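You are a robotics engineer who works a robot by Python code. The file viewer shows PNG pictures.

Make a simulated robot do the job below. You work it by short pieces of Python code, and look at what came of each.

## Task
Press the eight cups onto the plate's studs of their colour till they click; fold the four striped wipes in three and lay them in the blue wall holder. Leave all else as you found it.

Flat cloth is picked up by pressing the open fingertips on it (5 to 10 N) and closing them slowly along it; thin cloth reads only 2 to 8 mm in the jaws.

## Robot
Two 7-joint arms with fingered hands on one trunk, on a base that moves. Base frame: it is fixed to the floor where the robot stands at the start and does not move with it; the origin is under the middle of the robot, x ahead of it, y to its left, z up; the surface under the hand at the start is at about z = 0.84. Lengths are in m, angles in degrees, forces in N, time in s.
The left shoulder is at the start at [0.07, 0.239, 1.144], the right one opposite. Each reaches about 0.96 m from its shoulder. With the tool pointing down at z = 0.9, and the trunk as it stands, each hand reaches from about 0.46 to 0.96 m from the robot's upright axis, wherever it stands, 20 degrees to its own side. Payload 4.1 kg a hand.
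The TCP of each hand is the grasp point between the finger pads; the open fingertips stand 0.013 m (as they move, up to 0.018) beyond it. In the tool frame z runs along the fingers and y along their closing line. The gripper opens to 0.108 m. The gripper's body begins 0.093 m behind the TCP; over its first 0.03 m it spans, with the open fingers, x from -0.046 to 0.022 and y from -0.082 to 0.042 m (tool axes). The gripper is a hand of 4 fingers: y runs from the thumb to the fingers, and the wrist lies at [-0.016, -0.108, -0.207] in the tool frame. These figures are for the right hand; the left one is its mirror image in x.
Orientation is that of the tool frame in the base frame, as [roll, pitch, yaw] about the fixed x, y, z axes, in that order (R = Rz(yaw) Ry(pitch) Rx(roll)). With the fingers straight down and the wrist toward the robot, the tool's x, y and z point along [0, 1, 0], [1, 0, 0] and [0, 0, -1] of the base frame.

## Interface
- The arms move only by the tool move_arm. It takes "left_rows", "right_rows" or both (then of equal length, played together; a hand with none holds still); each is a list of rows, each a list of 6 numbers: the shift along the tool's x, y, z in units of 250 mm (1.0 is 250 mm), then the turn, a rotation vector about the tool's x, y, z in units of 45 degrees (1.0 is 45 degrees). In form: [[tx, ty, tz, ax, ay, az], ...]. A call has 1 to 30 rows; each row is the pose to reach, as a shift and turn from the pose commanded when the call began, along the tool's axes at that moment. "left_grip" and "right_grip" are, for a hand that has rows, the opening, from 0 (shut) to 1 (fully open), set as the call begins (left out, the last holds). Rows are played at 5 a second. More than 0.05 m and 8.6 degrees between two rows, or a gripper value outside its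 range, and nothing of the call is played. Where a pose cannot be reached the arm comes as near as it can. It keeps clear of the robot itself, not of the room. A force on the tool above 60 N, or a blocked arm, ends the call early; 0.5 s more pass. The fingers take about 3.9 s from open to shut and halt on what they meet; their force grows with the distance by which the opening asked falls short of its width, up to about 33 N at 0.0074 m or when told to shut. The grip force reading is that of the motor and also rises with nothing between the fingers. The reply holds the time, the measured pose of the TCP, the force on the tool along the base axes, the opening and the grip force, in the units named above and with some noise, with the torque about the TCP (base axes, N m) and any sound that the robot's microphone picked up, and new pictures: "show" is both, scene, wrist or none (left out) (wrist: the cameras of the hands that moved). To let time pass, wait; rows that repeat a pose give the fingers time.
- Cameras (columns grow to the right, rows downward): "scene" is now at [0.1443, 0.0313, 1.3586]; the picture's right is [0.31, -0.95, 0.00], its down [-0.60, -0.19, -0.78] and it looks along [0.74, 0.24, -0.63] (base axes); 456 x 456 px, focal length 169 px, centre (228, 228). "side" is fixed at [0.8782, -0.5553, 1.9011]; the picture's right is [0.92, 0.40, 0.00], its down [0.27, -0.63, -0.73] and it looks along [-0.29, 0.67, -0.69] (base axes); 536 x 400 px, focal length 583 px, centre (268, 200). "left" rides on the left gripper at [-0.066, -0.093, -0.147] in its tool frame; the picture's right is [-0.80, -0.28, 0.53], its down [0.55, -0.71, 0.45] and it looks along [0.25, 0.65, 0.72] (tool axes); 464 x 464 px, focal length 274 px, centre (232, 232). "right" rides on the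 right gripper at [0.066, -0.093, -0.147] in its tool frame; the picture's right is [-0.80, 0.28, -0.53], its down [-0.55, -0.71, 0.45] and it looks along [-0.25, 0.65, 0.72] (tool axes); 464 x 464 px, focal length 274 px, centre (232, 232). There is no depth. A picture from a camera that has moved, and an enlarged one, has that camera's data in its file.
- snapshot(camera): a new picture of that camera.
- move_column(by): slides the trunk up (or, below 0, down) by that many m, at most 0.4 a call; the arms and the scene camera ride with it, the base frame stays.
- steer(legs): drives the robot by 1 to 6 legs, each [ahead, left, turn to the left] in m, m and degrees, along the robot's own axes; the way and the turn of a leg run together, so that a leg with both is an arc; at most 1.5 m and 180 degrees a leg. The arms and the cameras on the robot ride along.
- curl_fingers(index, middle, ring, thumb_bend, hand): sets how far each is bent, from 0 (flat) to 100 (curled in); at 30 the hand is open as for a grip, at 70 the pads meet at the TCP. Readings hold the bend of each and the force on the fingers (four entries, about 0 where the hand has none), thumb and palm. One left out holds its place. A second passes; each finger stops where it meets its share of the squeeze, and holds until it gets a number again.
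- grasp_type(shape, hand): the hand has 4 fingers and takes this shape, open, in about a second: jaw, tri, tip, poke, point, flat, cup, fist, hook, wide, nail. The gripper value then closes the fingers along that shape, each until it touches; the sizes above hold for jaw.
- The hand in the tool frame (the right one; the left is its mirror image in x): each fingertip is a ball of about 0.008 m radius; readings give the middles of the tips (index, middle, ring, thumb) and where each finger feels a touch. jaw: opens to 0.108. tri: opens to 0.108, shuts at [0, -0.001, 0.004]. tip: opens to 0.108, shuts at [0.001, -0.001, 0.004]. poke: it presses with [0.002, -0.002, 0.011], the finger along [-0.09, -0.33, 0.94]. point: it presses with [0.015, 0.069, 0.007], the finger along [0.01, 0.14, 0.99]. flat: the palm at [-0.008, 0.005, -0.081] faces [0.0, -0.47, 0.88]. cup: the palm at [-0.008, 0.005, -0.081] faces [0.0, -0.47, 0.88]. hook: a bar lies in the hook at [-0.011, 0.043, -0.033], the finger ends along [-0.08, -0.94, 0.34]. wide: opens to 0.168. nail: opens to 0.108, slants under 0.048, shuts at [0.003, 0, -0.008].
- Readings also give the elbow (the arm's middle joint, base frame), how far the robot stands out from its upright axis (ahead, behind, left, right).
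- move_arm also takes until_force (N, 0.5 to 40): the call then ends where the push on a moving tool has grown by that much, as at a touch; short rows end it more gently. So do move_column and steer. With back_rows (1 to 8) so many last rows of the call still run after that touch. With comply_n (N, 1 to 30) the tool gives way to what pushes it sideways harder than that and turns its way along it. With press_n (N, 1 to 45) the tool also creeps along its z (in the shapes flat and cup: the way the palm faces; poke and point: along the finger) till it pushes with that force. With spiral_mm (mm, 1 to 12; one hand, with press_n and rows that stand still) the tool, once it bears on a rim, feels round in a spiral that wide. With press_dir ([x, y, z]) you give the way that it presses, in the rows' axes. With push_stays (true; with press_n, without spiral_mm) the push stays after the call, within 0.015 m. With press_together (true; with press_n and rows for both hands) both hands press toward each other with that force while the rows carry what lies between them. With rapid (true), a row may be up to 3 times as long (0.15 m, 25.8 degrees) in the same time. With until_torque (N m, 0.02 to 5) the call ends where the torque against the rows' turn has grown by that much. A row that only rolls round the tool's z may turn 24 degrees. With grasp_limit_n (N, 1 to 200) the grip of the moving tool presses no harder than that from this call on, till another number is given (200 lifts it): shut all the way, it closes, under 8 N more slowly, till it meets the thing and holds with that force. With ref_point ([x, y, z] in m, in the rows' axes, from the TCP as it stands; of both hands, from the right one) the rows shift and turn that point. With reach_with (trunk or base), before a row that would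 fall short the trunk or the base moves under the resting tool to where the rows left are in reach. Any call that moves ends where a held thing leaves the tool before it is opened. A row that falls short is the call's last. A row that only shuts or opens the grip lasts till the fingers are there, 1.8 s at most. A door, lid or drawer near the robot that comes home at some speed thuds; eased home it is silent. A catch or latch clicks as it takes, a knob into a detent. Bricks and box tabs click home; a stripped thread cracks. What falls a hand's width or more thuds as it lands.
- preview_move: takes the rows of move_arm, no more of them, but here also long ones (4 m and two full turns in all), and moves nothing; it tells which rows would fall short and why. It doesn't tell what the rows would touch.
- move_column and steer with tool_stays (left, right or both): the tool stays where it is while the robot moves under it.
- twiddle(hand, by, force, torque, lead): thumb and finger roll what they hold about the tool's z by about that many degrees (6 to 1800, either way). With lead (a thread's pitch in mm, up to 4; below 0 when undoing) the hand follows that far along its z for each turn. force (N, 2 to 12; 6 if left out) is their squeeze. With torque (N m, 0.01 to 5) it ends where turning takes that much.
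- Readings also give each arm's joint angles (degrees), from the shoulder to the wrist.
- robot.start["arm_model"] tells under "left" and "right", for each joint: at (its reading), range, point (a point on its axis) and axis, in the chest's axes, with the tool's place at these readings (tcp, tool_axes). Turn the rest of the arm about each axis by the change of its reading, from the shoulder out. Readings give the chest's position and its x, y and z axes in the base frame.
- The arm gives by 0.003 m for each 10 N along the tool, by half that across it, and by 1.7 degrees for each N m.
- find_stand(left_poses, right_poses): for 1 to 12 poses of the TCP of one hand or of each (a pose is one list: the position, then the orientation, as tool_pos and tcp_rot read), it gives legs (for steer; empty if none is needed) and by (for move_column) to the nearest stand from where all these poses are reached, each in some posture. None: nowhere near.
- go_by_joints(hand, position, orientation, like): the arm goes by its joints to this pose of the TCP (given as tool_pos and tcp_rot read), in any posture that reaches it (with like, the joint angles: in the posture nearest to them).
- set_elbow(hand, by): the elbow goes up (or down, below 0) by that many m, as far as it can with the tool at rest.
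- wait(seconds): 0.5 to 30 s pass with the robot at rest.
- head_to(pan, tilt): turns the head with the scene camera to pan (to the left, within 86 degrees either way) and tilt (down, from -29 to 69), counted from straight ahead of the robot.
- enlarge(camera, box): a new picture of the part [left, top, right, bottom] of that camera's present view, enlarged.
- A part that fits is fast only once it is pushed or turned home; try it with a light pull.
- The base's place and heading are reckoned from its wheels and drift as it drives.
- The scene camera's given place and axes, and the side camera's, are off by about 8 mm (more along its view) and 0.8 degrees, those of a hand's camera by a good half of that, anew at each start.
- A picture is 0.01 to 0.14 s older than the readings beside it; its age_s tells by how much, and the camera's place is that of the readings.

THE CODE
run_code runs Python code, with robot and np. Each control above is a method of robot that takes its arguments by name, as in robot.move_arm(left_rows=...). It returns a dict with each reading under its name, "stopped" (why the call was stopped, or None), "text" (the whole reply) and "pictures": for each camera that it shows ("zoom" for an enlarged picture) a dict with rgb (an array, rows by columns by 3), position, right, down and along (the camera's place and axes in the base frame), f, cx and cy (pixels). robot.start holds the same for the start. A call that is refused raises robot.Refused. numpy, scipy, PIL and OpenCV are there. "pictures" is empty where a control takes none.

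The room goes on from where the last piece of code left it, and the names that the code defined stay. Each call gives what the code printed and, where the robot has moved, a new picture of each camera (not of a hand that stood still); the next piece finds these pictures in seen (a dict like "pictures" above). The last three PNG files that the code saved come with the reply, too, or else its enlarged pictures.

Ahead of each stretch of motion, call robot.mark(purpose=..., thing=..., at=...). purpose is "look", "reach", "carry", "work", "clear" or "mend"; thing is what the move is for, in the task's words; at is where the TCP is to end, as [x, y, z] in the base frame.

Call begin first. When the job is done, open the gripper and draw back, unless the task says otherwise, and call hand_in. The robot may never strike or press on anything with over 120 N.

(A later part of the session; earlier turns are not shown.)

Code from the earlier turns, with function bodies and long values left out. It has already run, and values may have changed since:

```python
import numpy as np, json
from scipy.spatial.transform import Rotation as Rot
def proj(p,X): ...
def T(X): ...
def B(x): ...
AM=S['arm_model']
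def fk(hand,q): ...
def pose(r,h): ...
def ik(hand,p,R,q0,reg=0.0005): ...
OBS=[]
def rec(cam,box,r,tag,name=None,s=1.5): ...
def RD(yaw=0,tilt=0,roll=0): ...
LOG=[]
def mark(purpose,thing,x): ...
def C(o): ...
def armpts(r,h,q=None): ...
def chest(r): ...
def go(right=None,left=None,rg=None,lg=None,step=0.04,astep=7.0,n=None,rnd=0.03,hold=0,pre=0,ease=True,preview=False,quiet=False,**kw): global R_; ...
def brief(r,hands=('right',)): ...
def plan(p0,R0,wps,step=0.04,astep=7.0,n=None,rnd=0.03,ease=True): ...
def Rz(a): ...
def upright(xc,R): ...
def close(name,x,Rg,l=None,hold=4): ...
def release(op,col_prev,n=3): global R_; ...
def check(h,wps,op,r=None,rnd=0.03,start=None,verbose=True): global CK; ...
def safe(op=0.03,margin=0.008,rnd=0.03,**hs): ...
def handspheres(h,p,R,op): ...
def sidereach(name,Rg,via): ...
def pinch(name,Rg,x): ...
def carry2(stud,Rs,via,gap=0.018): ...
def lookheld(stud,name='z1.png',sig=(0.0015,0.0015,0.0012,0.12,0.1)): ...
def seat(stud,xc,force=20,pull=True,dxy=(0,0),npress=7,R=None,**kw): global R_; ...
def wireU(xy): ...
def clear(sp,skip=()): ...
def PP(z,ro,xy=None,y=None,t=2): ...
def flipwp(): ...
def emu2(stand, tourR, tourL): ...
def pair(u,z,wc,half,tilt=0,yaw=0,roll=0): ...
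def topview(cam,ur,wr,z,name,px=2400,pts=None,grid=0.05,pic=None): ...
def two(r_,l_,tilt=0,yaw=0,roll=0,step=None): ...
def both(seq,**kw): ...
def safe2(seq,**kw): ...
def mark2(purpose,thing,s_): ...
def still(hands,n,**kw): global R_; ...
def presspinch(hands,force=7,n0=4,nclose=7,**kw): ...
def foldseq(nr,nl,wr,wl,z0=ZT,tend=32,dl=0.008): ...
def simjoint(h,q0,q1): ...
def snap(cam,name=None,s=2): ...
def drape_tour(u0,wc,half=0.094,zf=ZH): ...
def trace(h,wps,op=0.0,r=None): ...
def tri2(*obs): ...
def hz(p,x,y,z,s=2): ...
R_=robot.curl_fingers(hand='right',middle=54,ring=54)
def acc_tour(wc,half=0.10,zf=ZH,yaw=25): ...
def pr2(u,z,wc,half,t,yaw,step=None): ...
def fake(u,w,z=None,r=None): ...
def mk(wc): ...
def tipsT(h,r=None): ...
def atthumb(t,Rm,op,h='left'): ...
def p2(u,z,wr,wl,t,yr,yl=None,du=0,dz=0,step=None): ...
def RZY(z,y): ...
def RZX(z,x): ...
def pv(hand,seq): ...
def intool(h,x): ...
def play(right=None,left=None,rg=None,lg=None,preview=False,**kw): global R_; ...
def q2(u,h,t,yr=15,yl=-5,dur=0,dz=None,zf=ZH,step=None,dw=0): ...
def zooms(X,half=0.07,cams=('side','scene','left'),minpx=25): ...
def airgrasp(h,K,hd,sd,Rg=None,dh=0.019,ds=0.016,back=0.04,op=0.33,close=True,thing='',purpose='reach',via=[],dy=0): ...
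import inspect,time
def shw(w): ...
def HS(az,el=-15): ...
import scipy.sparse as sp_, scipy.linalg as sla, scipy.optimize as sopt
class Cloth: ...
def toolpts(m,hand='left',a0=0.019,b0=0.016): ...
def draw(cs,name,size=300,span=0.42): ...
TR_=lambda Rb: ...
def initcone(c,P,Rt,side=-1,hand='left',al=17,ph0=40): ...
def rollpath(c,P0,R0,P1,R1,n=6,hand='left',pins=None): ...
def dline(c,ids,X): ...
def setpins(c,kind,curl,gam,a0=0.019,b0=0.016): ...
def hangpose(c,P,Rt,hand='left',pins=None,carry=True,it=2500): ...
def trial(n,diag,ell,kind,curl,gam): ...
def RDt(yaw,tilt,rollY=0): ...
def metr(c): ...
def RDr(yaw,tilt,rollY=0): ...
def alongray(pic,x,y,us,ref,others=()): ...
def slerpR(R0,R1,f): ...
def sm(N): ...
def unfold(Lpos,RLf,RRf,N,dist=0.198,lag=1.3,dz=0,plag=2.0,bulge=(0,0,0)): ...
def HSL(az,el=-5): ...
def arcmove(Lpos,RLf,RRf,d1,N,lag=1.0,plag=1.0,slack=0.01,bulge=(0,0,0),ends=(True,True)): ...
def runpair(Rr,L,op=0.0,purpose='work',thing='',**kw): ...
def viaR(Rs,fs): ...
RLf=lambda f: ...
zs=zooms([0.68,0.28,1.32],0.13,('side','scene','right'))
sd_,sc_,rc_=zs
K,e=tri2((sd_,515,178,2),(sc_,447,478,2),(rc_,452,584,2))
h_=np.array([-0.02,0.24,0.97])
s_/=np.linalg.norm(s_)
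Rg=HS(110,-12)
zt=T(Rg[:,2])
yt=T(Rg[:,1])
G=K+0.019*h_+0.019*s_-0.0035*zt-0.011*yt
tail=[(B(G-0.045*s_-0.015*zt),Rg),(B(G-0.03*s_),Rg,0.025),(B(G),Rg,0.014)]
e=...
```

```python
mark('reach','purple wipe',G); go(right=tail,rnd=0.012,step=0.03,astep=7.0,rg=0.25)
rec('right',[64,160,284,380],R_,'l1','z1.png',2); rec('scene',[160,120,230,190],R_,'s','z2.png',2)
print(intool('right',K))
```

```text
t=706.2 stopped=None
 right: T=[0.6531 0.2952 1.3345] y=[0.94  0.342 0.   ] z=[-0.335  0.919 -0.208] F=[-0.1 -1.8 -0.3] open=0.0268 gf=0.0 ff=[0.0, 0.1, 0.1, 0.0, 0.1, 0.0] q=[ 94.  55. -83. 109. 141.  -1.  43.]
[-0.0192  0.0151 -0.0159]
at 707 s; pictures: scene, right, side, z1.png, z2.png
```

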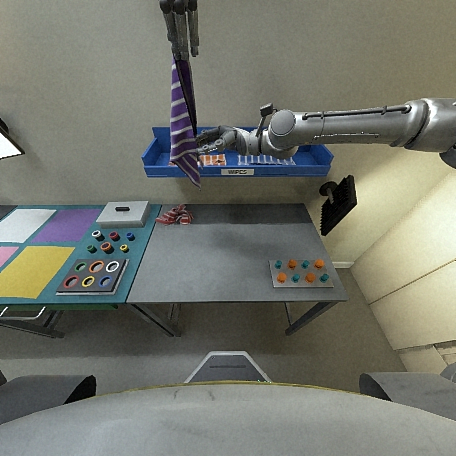

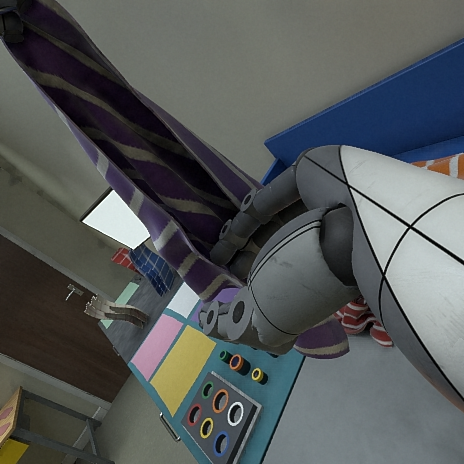

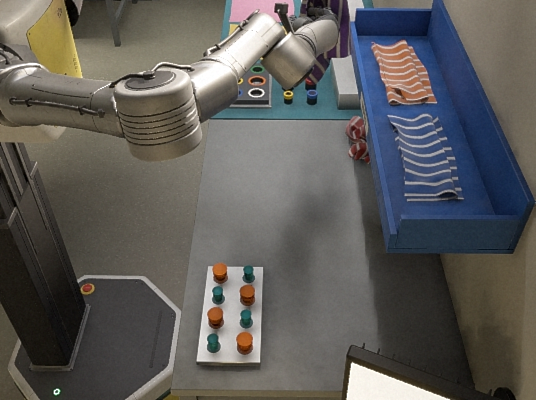

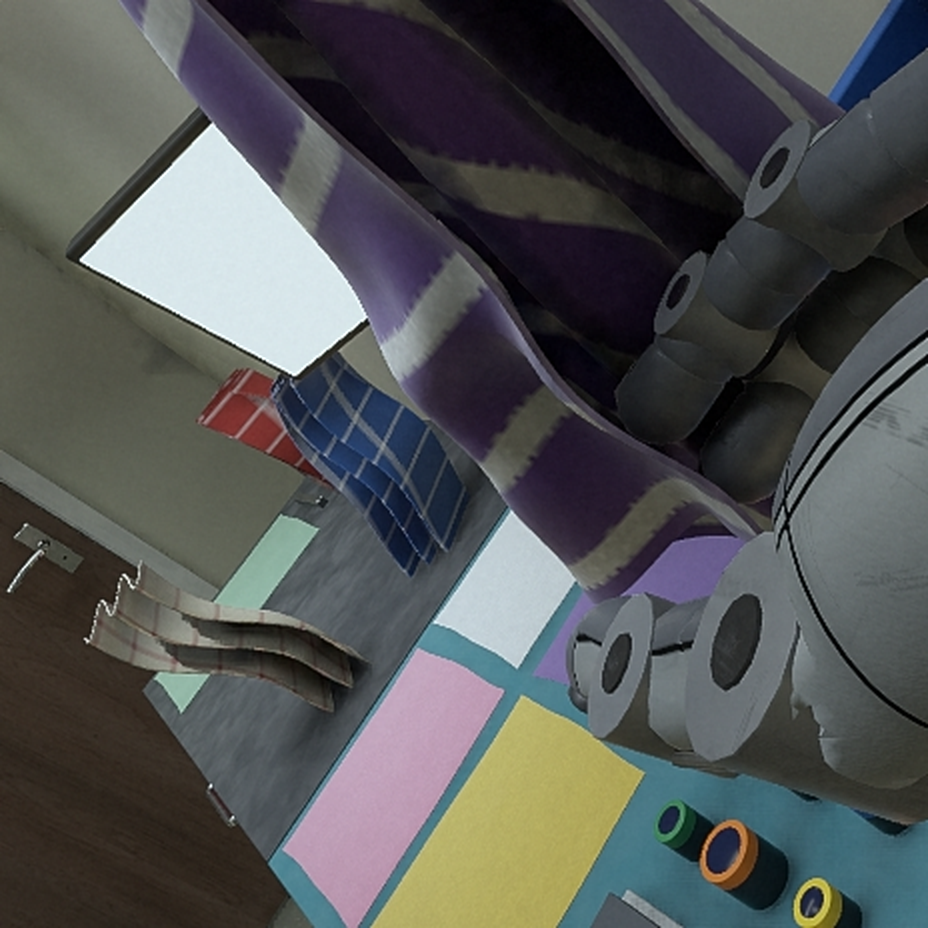

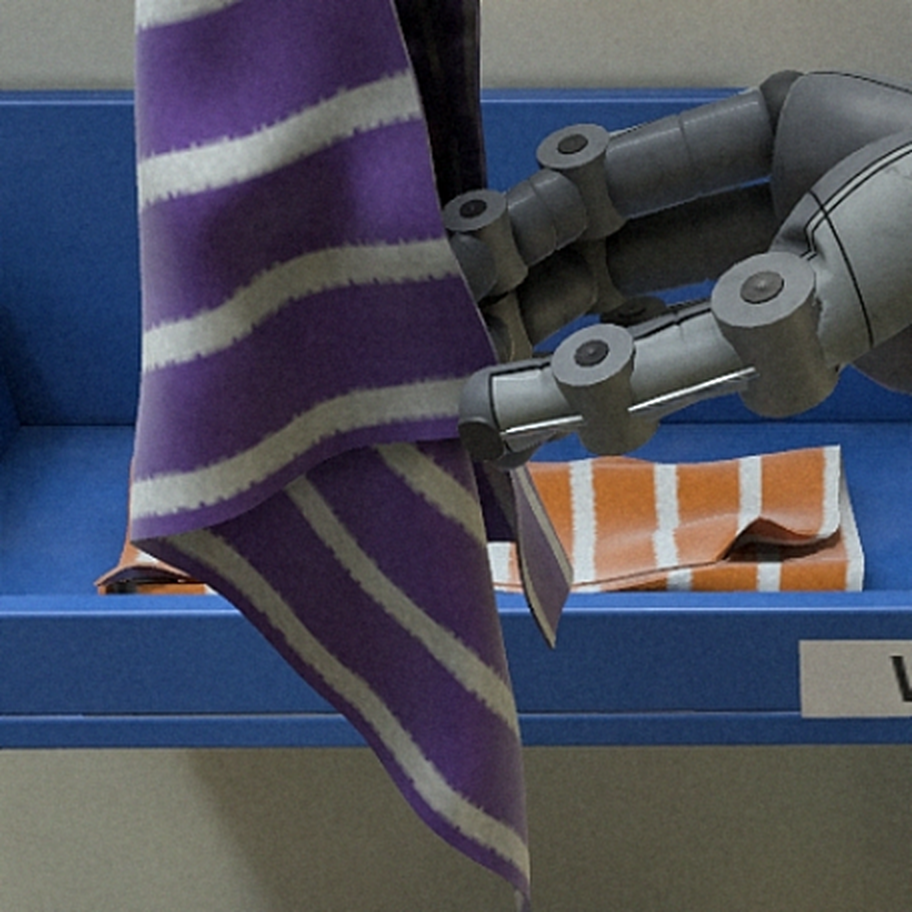

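```python
rc_,sc_=OBS[-2],OBS[-1]
for nm,a,b in (('s2',(452,255),(560,395)),('s3',(415,95),(475,272))):
    X,e=tri2((sc_,*a,2),(rc_,*b,2)); print(nm,X,e,intool('right',X))
X,e=tri2((sc_,350,448,2),(rc_,672,540,2)); print('bottom',X,e,intool('right',X))
for t in R_['right_fingertips']:
    p,Rm=pose(R_,'right'); print(np.round(t,4),np.round(proj(C(sc_),p+Rm@np.array(t)))*2,np.round(proj(C(rc_),p+Rm@np.array(t)))*2)
```

```text
s2 [0.659 0.301 1.357] [0.0022, 0.0022] [ 0.0227  0.0075 -0.0013]
s3 [0.667 0.304 1.382] [0.0011, 0.0011] [ 0.0472  0.0161 -0.0064]
bottom [0.66  0.329 1.313] [0.0006, 0.0006] [-0.0149  0.018   0.0333]
[0.0076 0.0212 0.0037] [436. 300.] [658. 404.]
[-0.0094  0.0213  0.0041] [460. 374.] [736. 456.]
[-0.0278  0.022   0.0003] [502. 442.] [830. 500.]
[-0.0018 -0.0206  0.0029] [498. 418.] [626. 650.]
at 707 s; pictures: none, as the robot has not moved
```

```python
G2=G+0.010*zt-0.006*yt
mark('reach','purple wipe',G2); go(right=[(B(G2),Rg)],n=3,ease=False)
rc_=rec('right',[64,160,284,380],R_,'l1','z1.png',2); sc_=rec('scene',[160,120,230,190],R_,'s','z2.png',2)
```

```text
t=708.4 stopped=None
 right: T=[0.645  0.3019 1.3316] y=[0.94  0.342 0.   ] z=[-0.335  0.919 -0.208] F=[-1.7 -0.6  2.2] open=0.0268 gf=0.1 ff=[0.0, 0.0, 0.0, 0.0, 0.0, 0.0] q=[ 96.  55. -85. 110. 141.   1.  43.]
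at 709 s; pictures: scene, right, side, z1.png, z2.png
```

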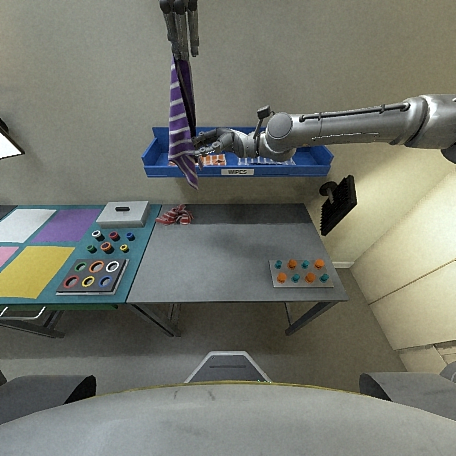

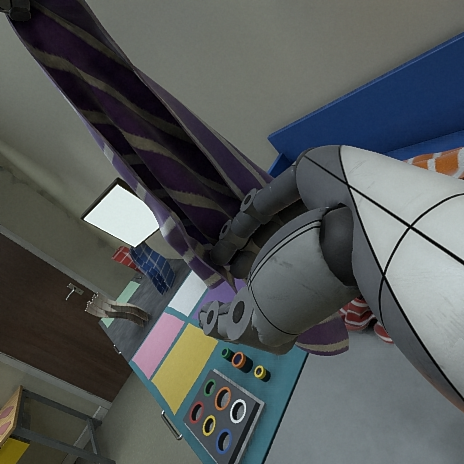

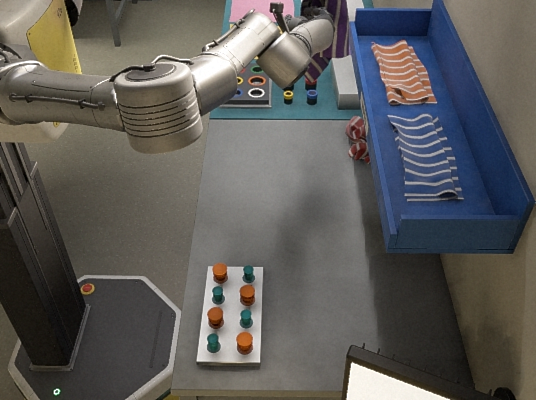

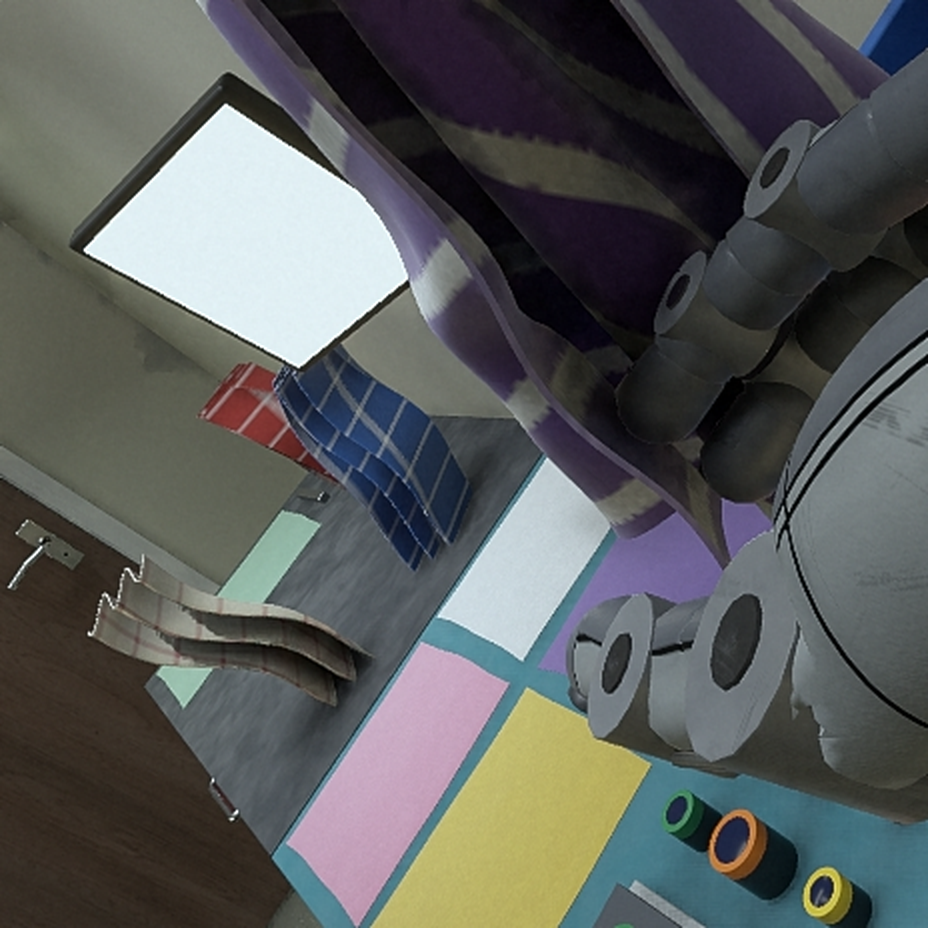

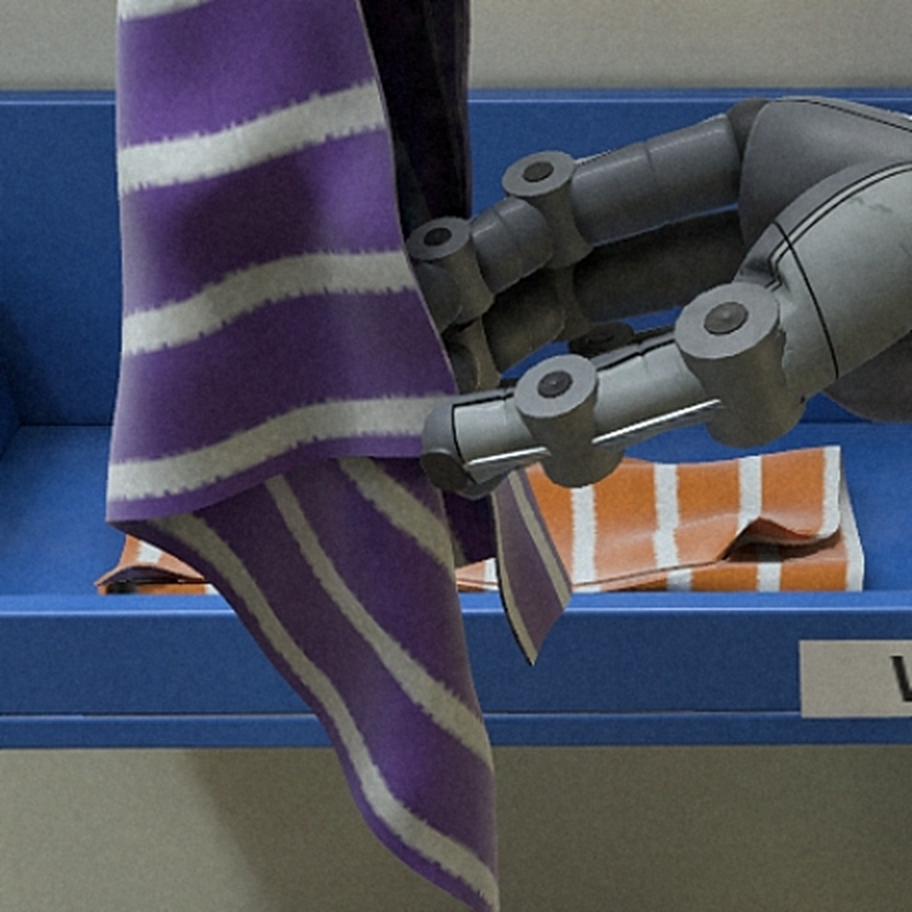

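```python
def depthchk(h,obs):
    for nm,*o in obs:
        X,e=tri2(*o); print(nm,X,e,intool(h,X))
depthchk('right',[('s2',(sc_,412,270,2),(rc_,545,388,2)),('s3',(sc_,382,105,2),(rc_,468,265,2)),('s1',(sc_,458,410,2),(rc_,712,535,2))])
```

```text
s2 [0.65  0.308 1.358] [0.002, 0.002] [ 0.0267  0.0068 -0.0016]
s3 [0.659 0.31  1.382] [0.0018, 0.0018] [ 0.0499  0.0159 -0.0078]
s1 [0.648 0.301 1.326] [0.0014, 0.0014] [-0.0059  0.0025 -0.0007]
at 709 s; pictures: none, as the robot has not moved
```

```python
pR,RR=pose(R_,'right'); tip=np.array([0,0.0212,0.004]); Xt=T(pR+RR@tip)-0.006*yt+[0,0,0.003]
R2=HS(82,-12); G3=Xt-T(R2@tip); print(G3)
if safe(op=0.028,right=[(B(G3),R2)]):
    mark('reach','purple wipe',G3); go(right=[(B(G3),R2)],astep=6)
rc_=rec('right',[64,160,284,380],R_,'l1','z1.png',2); sc_=rec('scene',[160,120,230,190],R_,'s','z2.png',2)
```

```text
[0.6364 0.3099 1.3346]
right arm (0.1928, 'holder lip', [0.643, 0.304, 1.332]) hand (0.1274, 'holder lip', [0.643, 0.304, 1.332]) ikerr 0.0002 q [ 146.   18. -145.  124.  162.   61.   84.]
t=711.6 stopped=None
 right: T=[0.6345 0.3111 1.3344] y=[ 0.99  -0.139  0.004] z=[ 0.136  0.968 -0.21 ] F=[ 0.4 -2.6  3. ] open=0.0268 gf=0.0 ff=[0.1, 0.0, 0.0, 0.0, 0.1, 0.0] q=[ 143.   24. -140.  125.  164.   58.   76.]
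at 713 s; pictures: scene, right, side, z1.png, z2.png
```

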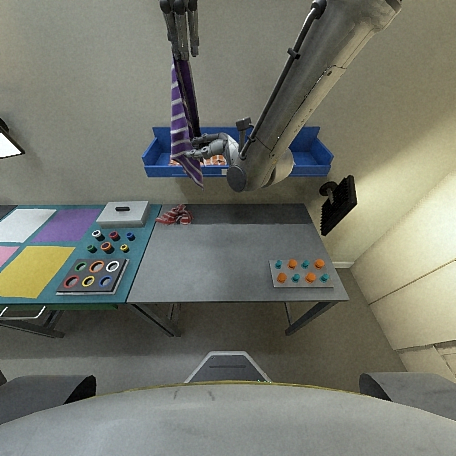

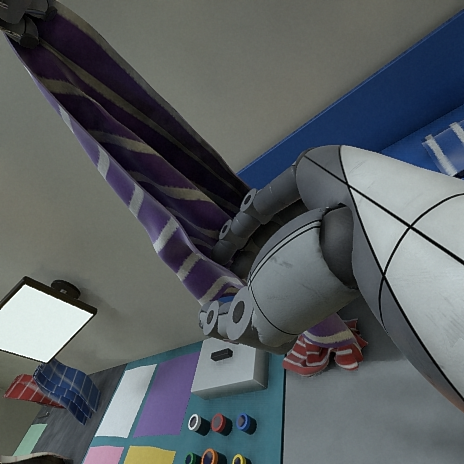

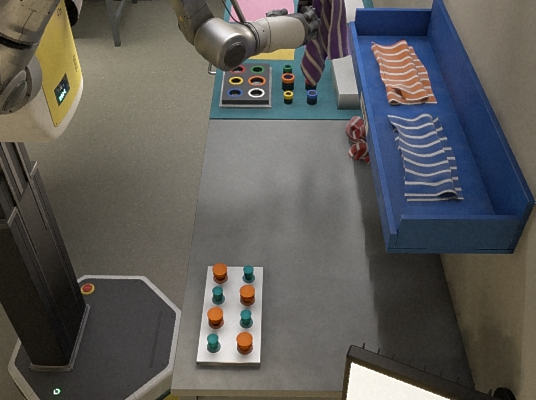

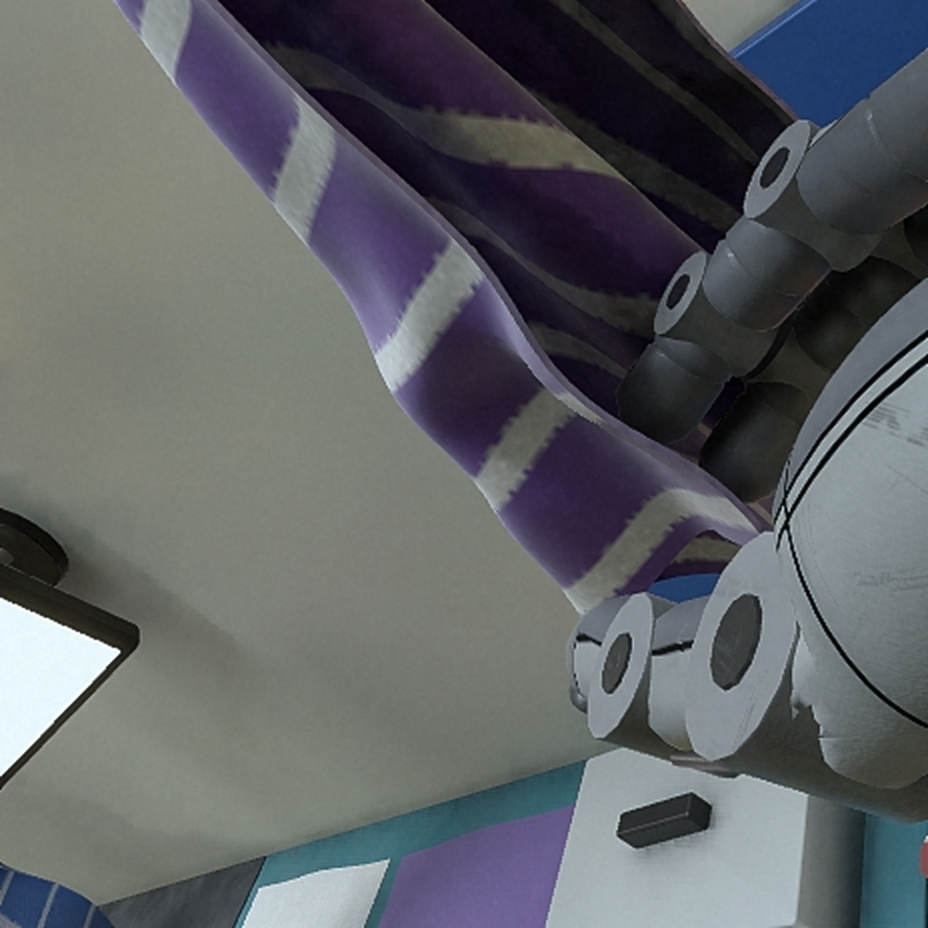

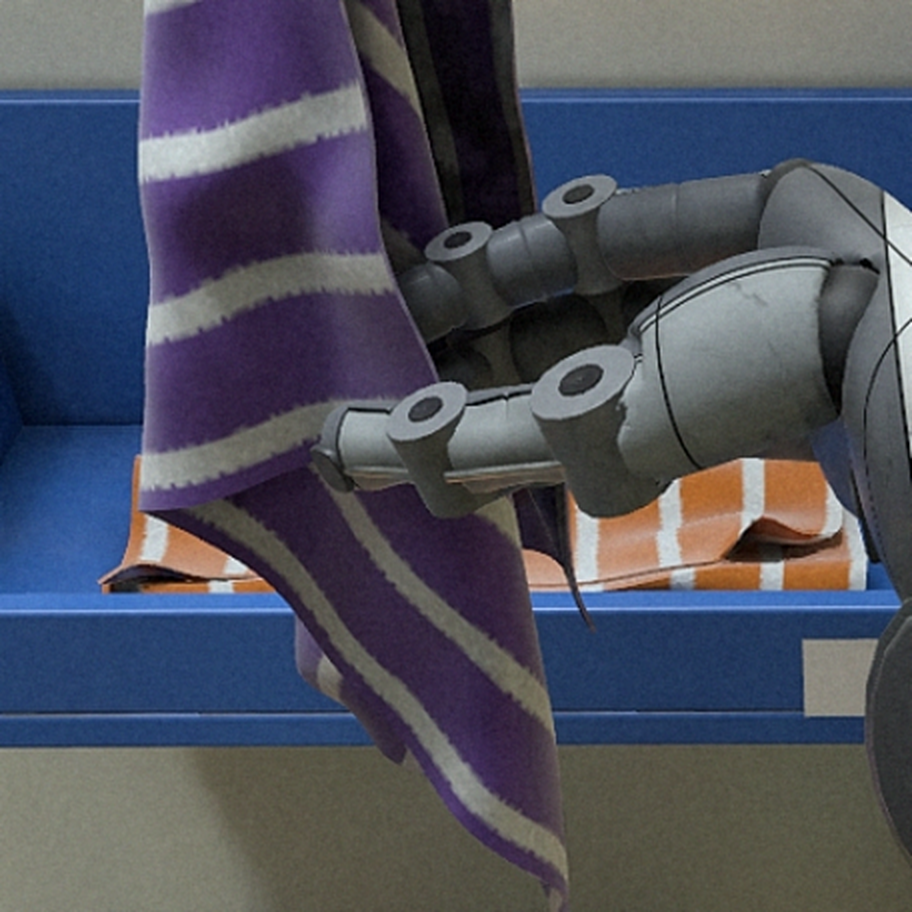

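```python
depthchk('right',[('s2',(sc_,390,272,2),(rc_,585,410,2)),('s3',(sc_,365,105,2),(rc_,470,260,2)),('s1',(sc_,455,400,2),(rc_,752,512,2)),('bottom',(sc_,300,468,2),(rc_,680,552,2))])
sd_=rec('side',[280,0,360,60],R_,'s','z3.png',2)
```

```text
s2 [0.644 0.312 1.356] [0.001, 0.001] [ 0.0215  0.0093 -0.0024]
s3 [0.655 0.314 1.384] [0.0013, 0.0013] [ 0.0496  0.02   -0.0048]
s1 [0.638 0.3   1.331] [0.0028, 0.0028] [-0.0055  0.005  -0.0096]
bottom [0.661 0.343 1.307] [0.0011, 0.0011] [-0.0195  0.0217  0.0402]
at 713 s; pictures: z3.png
```

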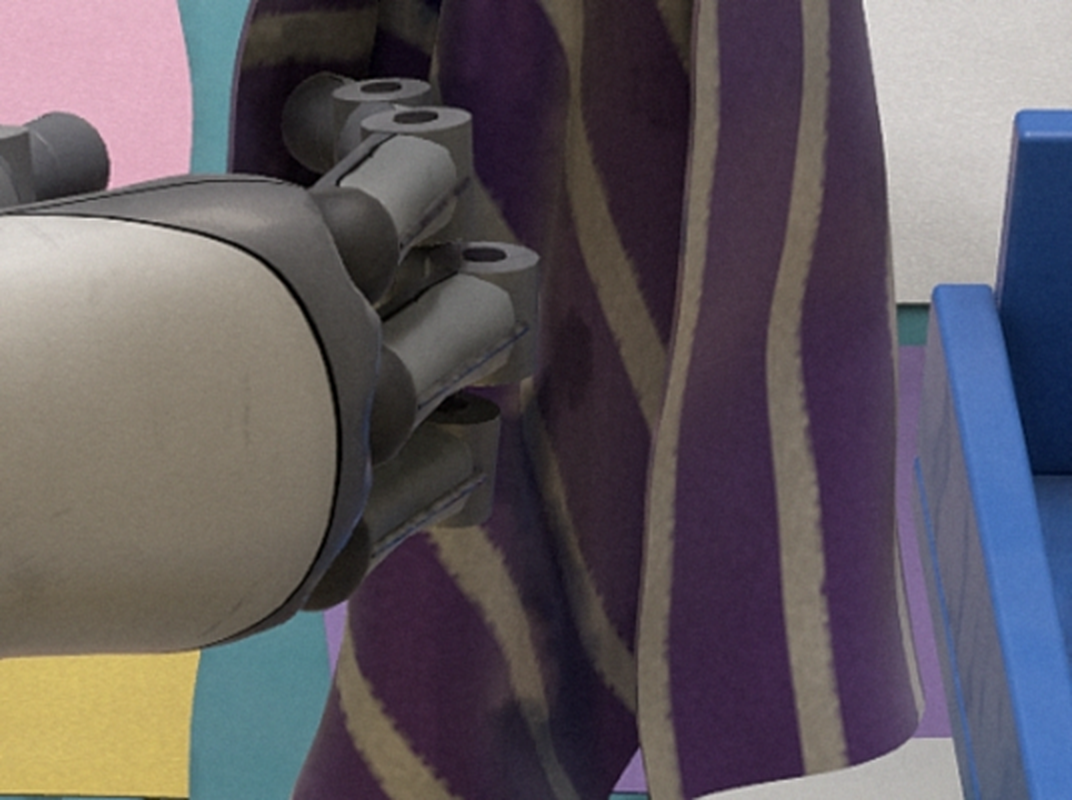

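```python
pR,RR=pose(R_,'right'); G4=T(pR)+0.008*np.array([0.0,0.99,-0.1])
mark('reach','purple wipe',G4); go(right=[(B(G4),RR)],n=3,ease=False)
rc_=rec('right',[64,160,284,380],R_,'l1','z1.png',2); sc_=rec('scene',[160,120,230,190],R_,'s','z2.png',2)
```

```text
t=714.2 stopped=None
 right: T=[0.6349 0.3187 1.3343] y=[ 0.99  -0.139  0.004] z=[ 0.137  0.969 -0.208] F=[ 1.4 -3.2  0.9] open=0.0268 gf=0.0 ff=[0.0, 0.0, 0.0, 0.0, 0.0, 0.0] q=[ 145.   19. -142.  124.  164.   60.   81.]
at 715 s; pictures: scene, right, side, z1.png, z2.png
```

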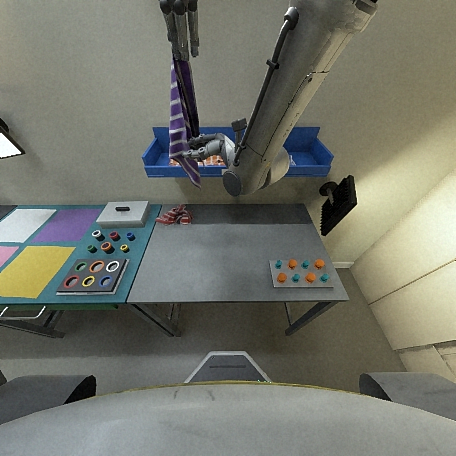

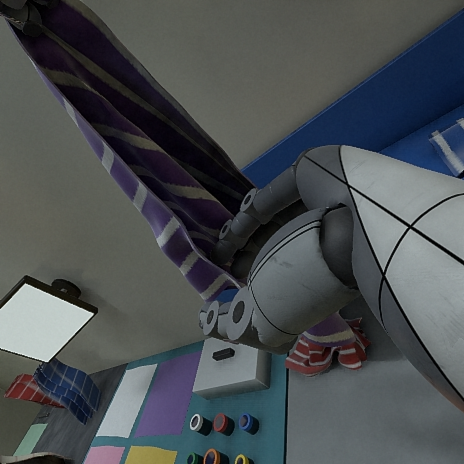

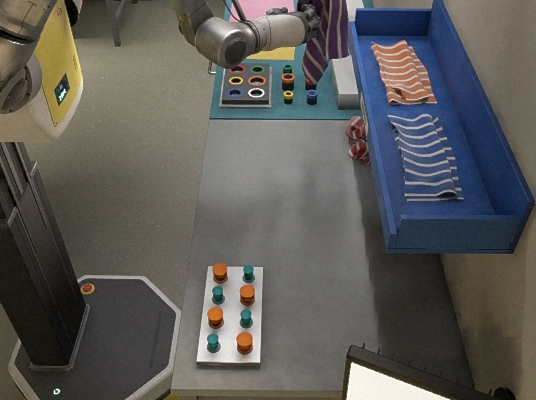

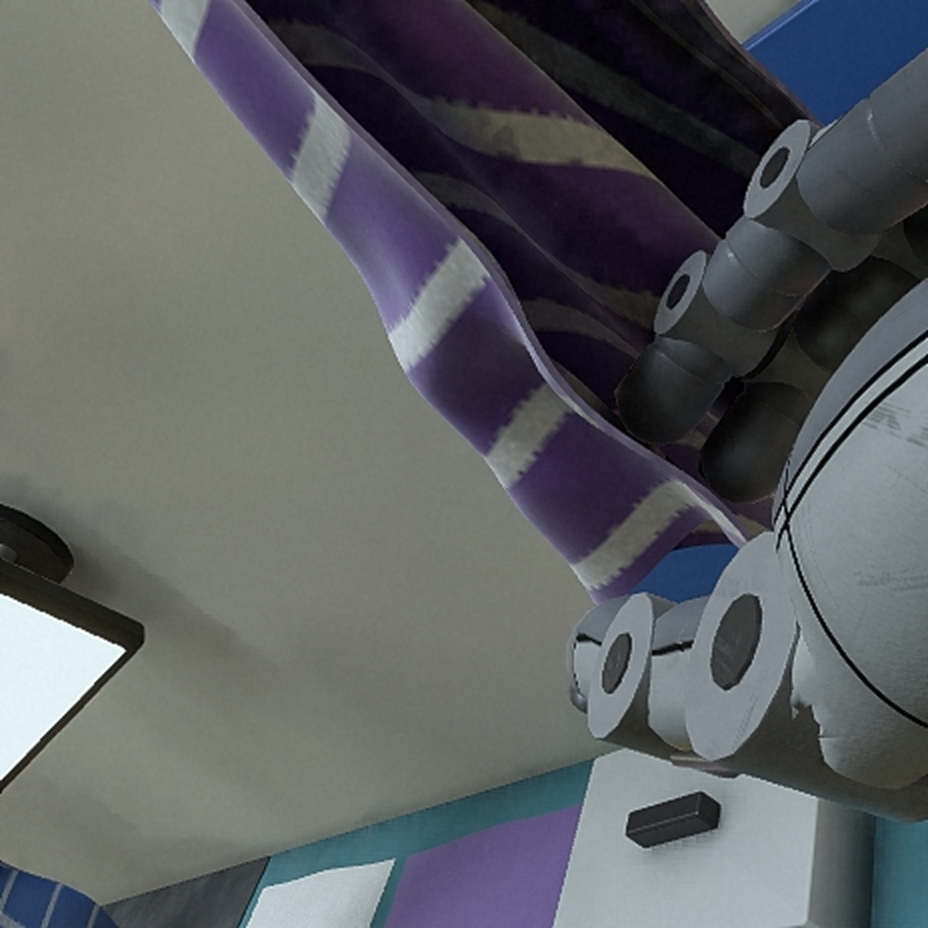

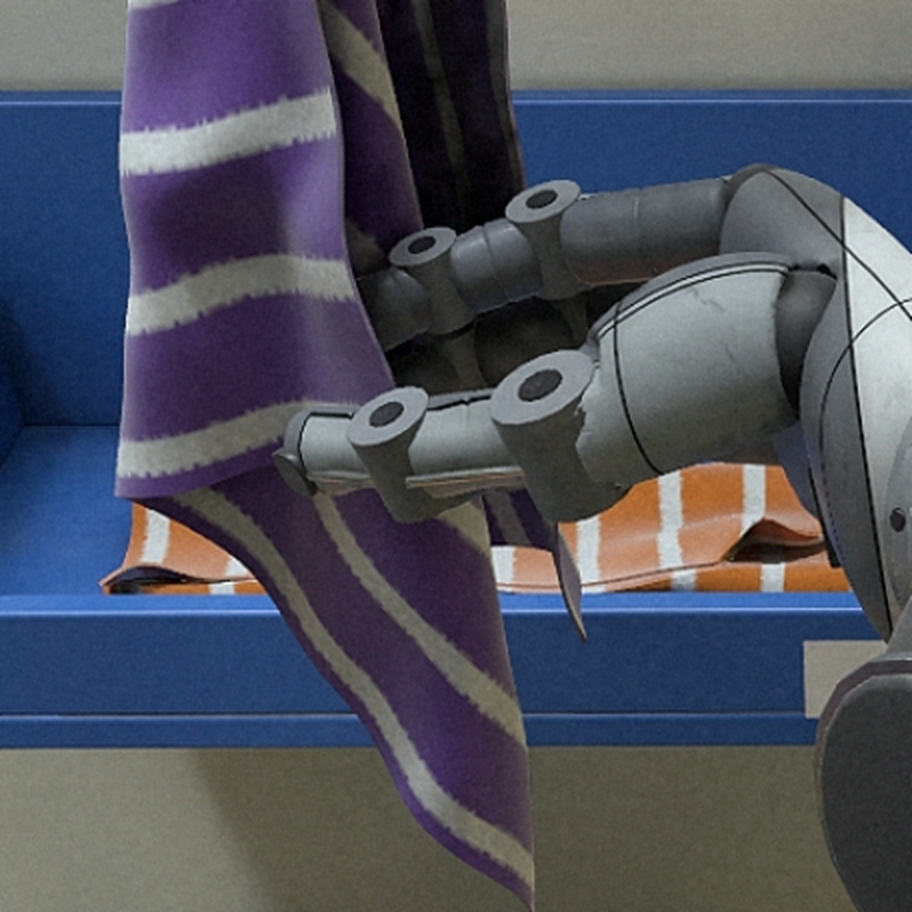

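```python
still(['right'],2,right_grip=0.0)
rc_=rec('right',[134,210,284,360],R_,'l1','z1.png',2); sc_=rec('scene',[160,120,230,190],R_,'s','z2.png',2)
RLf=lambda f:RD(-172+167*f,np.interp(-172+167*f,[-172,-125,-80,-5],[-32,-21,0,22]))
RR0=pose(R_,'right')[1]
for nm,fr in (('direct',RD(15,22)),('via115',viaR([RR0,HS(118,-18),RD(15,22)],[0,0.25,1])),('via125',viaR([RR0,HS(128,-25),RD(30,0),RD(15,22)],[0,0.28,0.8,1]))):
    Rr,L=arcmove([0.68,0.17,1.52],RLf,fr,[0,-0.195,0],28,lag=1.15,plag=2.0,slack=0.02,bulge=(-0.03,0.01,-0.01))
    try: print(nm,play(right=Rr,left=L,preview=True).split('\n')[0]); check('right',Rr,0,rnd=0.005)
    except Exception as e: print(nm,e)
```

```text
t=717.9 stopped=None
 right: T=[0.6359 0.3178 1.3345] y=[ 0.99  -0.139  0.004] z=[ 0.137  0.969 -0.208] F=[ 1.1 -2.5  0.9] open=0.0 gf=14.9 ff=[0.0, 0.0, 0.1, 0.1, 0.0, 0.0] q=[ 145.   20. -143.  124.  164.   60.   81.]
  [right_mean force]: [2.66, -2.4, 1.03]
direct right hand would fall short: row 14, 15, 16, 17, 18, 19, 20, 21, 22, 23, 24, 25, 26, 27, 28 (row 14: joint 3, 5 at its end (1 is at the shoulder); short by 0.008 m and 3.0 degrees; another posture of the arm reaches the last pose; with reach_with the robot looks for a place from which the rows are in reach)
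right arm (0.2828, 'holder lip', [0.629, 0.3, 1.336]) hand (0.1596, 'holder lip', [0.629, 0.3, 1.336]) ikerr 0.0112 q [ 151.   78. -128.  113.   89.  -37.   54.]
via115 right hand would fall short: row 22, 23, 24, 25, 26, 27, 28 (row 22: joint 3, 7 at its end (1 is at the shoulder); short by 0.01 m and 2.0 degrees; another posture of the arm reaches the last pose; with reach_with the robot looks for a place from which the rows are in reach)
right arm (0.2082, 'holder lip', [0.619, 0.244, 1.35]) hand (0.1512, 'holder lip', [0.631, 0.307, 1.335]) ikerr 0.0096 q [ 153.   74. -145.   89.  -35.   31.  170.]
via125 right hand would fall short: row 25, 26, 27, 28 (row 25: joint 3, 7 at its end (1 is at the shoulder); short by 0.016 m and 5.0 degrees; another posture of the arm reaches the last pose; with reach_with the robot looks for a place from which the rows are in reach)
right arm (0.2092, 'holder lip', [0.618, 0.233, 1.354]) hand (0.1512, 'holder lip', [0.632, 0.308, 1.335]) ikerr 0.0096 q [ 153.   74. -145.   89.  -35.   31.  170.]
at 718 s; pictures: scene, right, side, z1.png, z2.png
```

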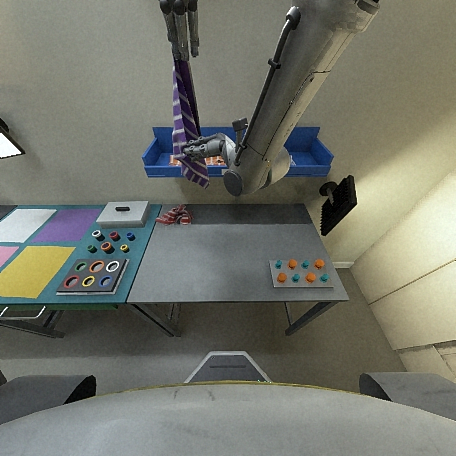

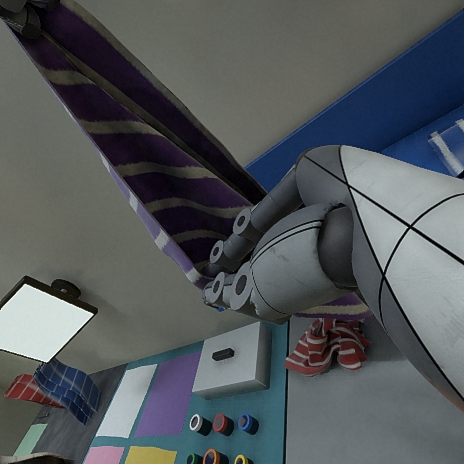

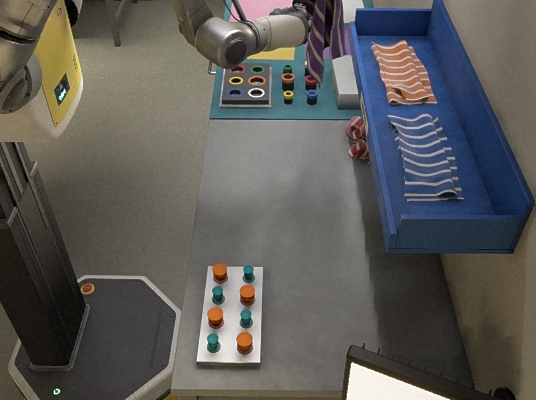

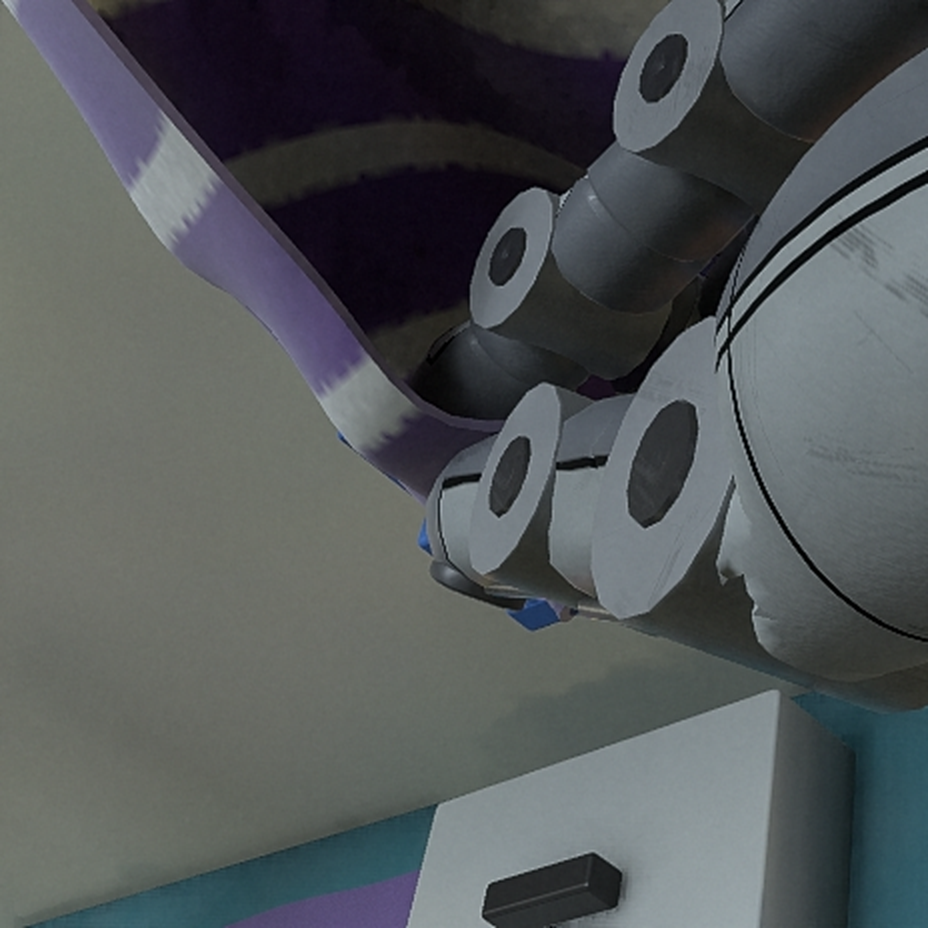

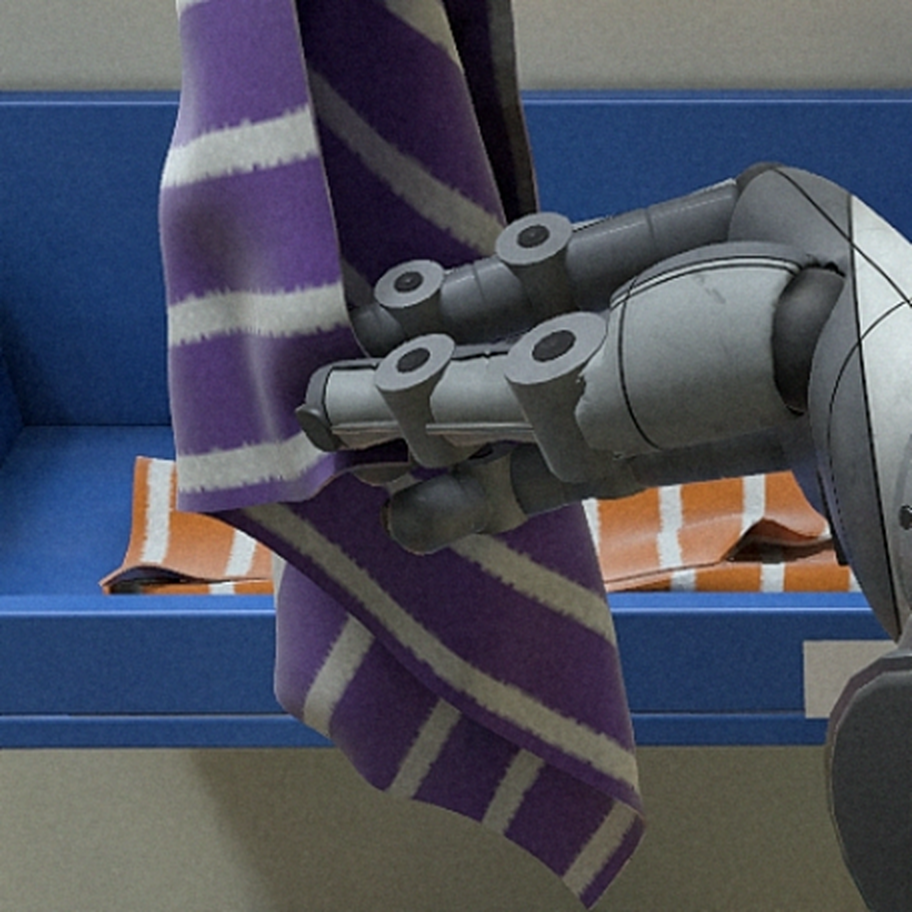

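```python
w=[(B([0.650,0.297,1.338]),HS(110,-12))]
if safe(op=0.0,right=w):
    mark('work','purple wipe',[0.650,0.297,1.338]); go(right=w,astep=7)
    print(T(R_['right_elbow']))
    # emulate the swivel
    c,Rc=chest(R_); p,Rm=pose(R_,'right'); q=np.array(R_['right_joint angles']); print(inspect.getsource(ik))
```

```text
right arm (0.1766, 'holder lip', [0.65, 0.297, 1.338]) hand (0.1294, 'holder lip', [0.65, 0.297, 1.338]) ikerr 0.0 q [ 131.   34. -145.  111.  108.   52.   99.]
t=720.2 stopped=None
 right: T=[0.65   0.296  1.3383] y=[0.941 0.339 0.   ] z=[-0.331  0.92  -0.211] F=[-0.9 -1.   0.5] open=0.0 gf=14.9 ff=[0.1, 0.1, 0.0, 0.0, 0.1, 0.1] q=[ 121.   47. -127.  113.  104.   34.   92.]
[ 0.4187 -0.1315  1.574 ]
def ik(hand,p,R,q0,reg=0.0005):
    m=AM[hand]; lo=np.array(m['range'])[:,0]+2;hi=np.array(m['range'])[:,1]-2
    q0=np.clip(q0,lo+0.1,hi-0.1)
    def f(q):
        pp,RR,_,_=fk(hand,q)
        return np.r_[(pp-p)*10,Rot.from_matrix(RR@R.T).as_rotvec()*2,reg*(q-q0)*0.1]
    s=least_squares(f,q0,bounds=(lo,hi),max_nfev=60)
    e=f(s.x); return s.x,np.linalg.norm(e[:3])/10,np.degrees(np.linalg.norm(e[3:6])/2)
at 721 s; pictures: scene, right, side
```

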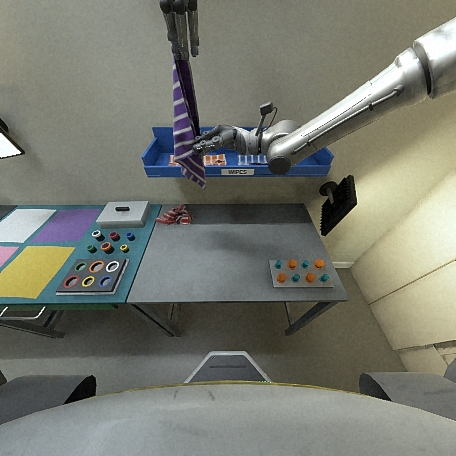

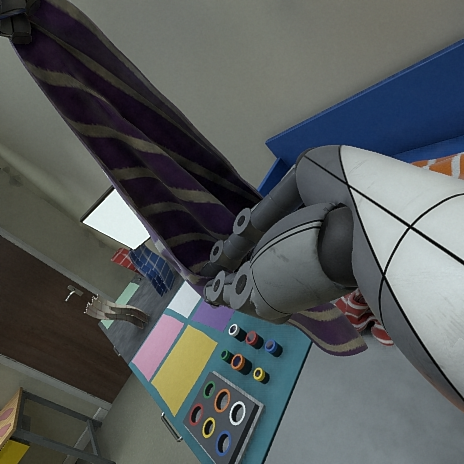

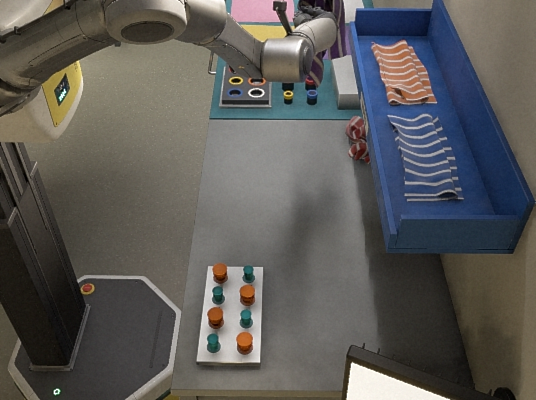

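```python
def swivel(h,dzs,r=None,pR=None,q=None):
    r=r or R_; c,Rc=chest(r); p,Rm=pR or pose(r,h); q=np.array(r[h+'_joint angles']) if q is None else q; m=AM[h]; lo=np.array(m['range'])[:,0]+1;hi=np.array(m['range'])[:,1]-1
    e0=armpts(r,h,q)[1][3][2]
    for dz in dzs:
        q0=np.clip(q,lo+0.01,hi-0.01)
        def f(q):
            pp,RR,_,_=fk(h,q); return np.r_[(pp-Rc.T@(p-c))*10,Rot.from_matrix(RR@(Rc.T@Rm).T).as_rotvec()*2,(armpts(r,h,q)[1][3][2]-e0-dz)*3,0.0003*(q-q0)]
        s=sopt.least_squares(f,q0,bounds=(lo,hi)); q=s.x; e=f(q); print(round(dz,3),q.round(),round(np.linalg.norm(e[:3])*100,1),'mm',round(np.degrees(np.linalg.norm(e[3:6])/2),1),'deg')
    return q
swivel('right',np.arange(-0.03,-0.40,-0.03))
```

```text
-0.03 [ 114.   50. -118.  112.  103.   26.   89.] 0.0 mm 0.0 deg
-0.06 [ 108.   53. -108.  112.  104.   19.   85.] 0.0 mm 0.0 deg
-0.09 [102.  54. -99. 112. 107.  12.  79.] 0.0 mm 0.0 deg
-0.12 [ 95.  55. -87. 111. 121.   3.  63.] 0.1 mm 0.1 deg
-0.15 [ 91.  55. -83. 111. 114.  -0.  67.] 1.5 mm 1.2 deg
-0.18 [ 84.  54. -81. 111.  61.  -1. 113.] 1.0 mm 0.8 deg
-0.21 [ 79.  53. -74. 112.  66.  -6. 106.] 0.0 mm 0.0 deg
-0.24 [ 74.  51. -65. 112.  74. -13.  96.] 0.0 mm 0.0 deg
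-0.27 [ 69.  48. -57. 112.  76. -20.  91.] 0.0 mm 0.0 deg
-0.3 [ 65.  45. -50. 112.  77. -26.  88.] 0.0 mm 0.0 deg
-0.33 [ 61.  41. -44. 112.  76. -32.  85.] 0.0 mm 0.0 deg
-0.36 [ 58.  37. -37. 112.  75. -39.  83.] 0.0 mm 0.0 deg
-0.39 [ 54.  31. -31. 111.  73. -46.  80.] 0.0 mm 0.0 deg
at 721 s; pictures: none, as the robot has not moved
```

```python
mark('work','purple wipe',T(pose(R_,'right')[0]))
R_=robot.set_elbow(hand='right',by=-0.27); LOG.append(R_); brief(R_,('right',)); print(T(R_['right_elbow']))
Rr,L=arcmove([0.68,0.17,1.52],RLf,RD(15,22),[0,-0.195,0],25,lag=1.25,plag=2.0,slack=0.02,bulge=(-0.03,0.01,-0.01))
print(play(right=Rr,left=L,preview=True).split('\n')[0]); check('right',Rr,0,rnd=0.005)
```

```text
t=722.7 stopped=None
 right: T=[0.6516 0.295  1.3376] y=[ 0.941  0.338 -0.004] z=[-0.332  0.921 -0.206] F=[ 0.3 -1.6  1.1] open=0.0 gf=14.9 ff=[0.0, 0.0, 0.0, 0.0, 0.0, 0.1] q=[ 96.  55. -89. 112. 120.   4.  64.]
  [right hand out of reach, approached as far as the arm can]: row 1
[ 0.4335 -0.2126  1.46  ]
right hand would fall short: row 18, 19 (row 18: joint 3 at its end (1 is at the shoulder); short by 0.009 m and 2.0 degrees; another posture of the arm reaches the last pose; with reach_with the robot looks for a place from which the rows are in reach)
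right arm (0.1985, 'holder lip', [0.642, 0.279, 1.34]) hand (0.1398, 'holder lip', [0.642, 0.279, 1.34]) ikerr 0.0 q [ 162.   71. -145.  113.   94.  -27.   54.]
at 723 s; pictures: scene, side
```

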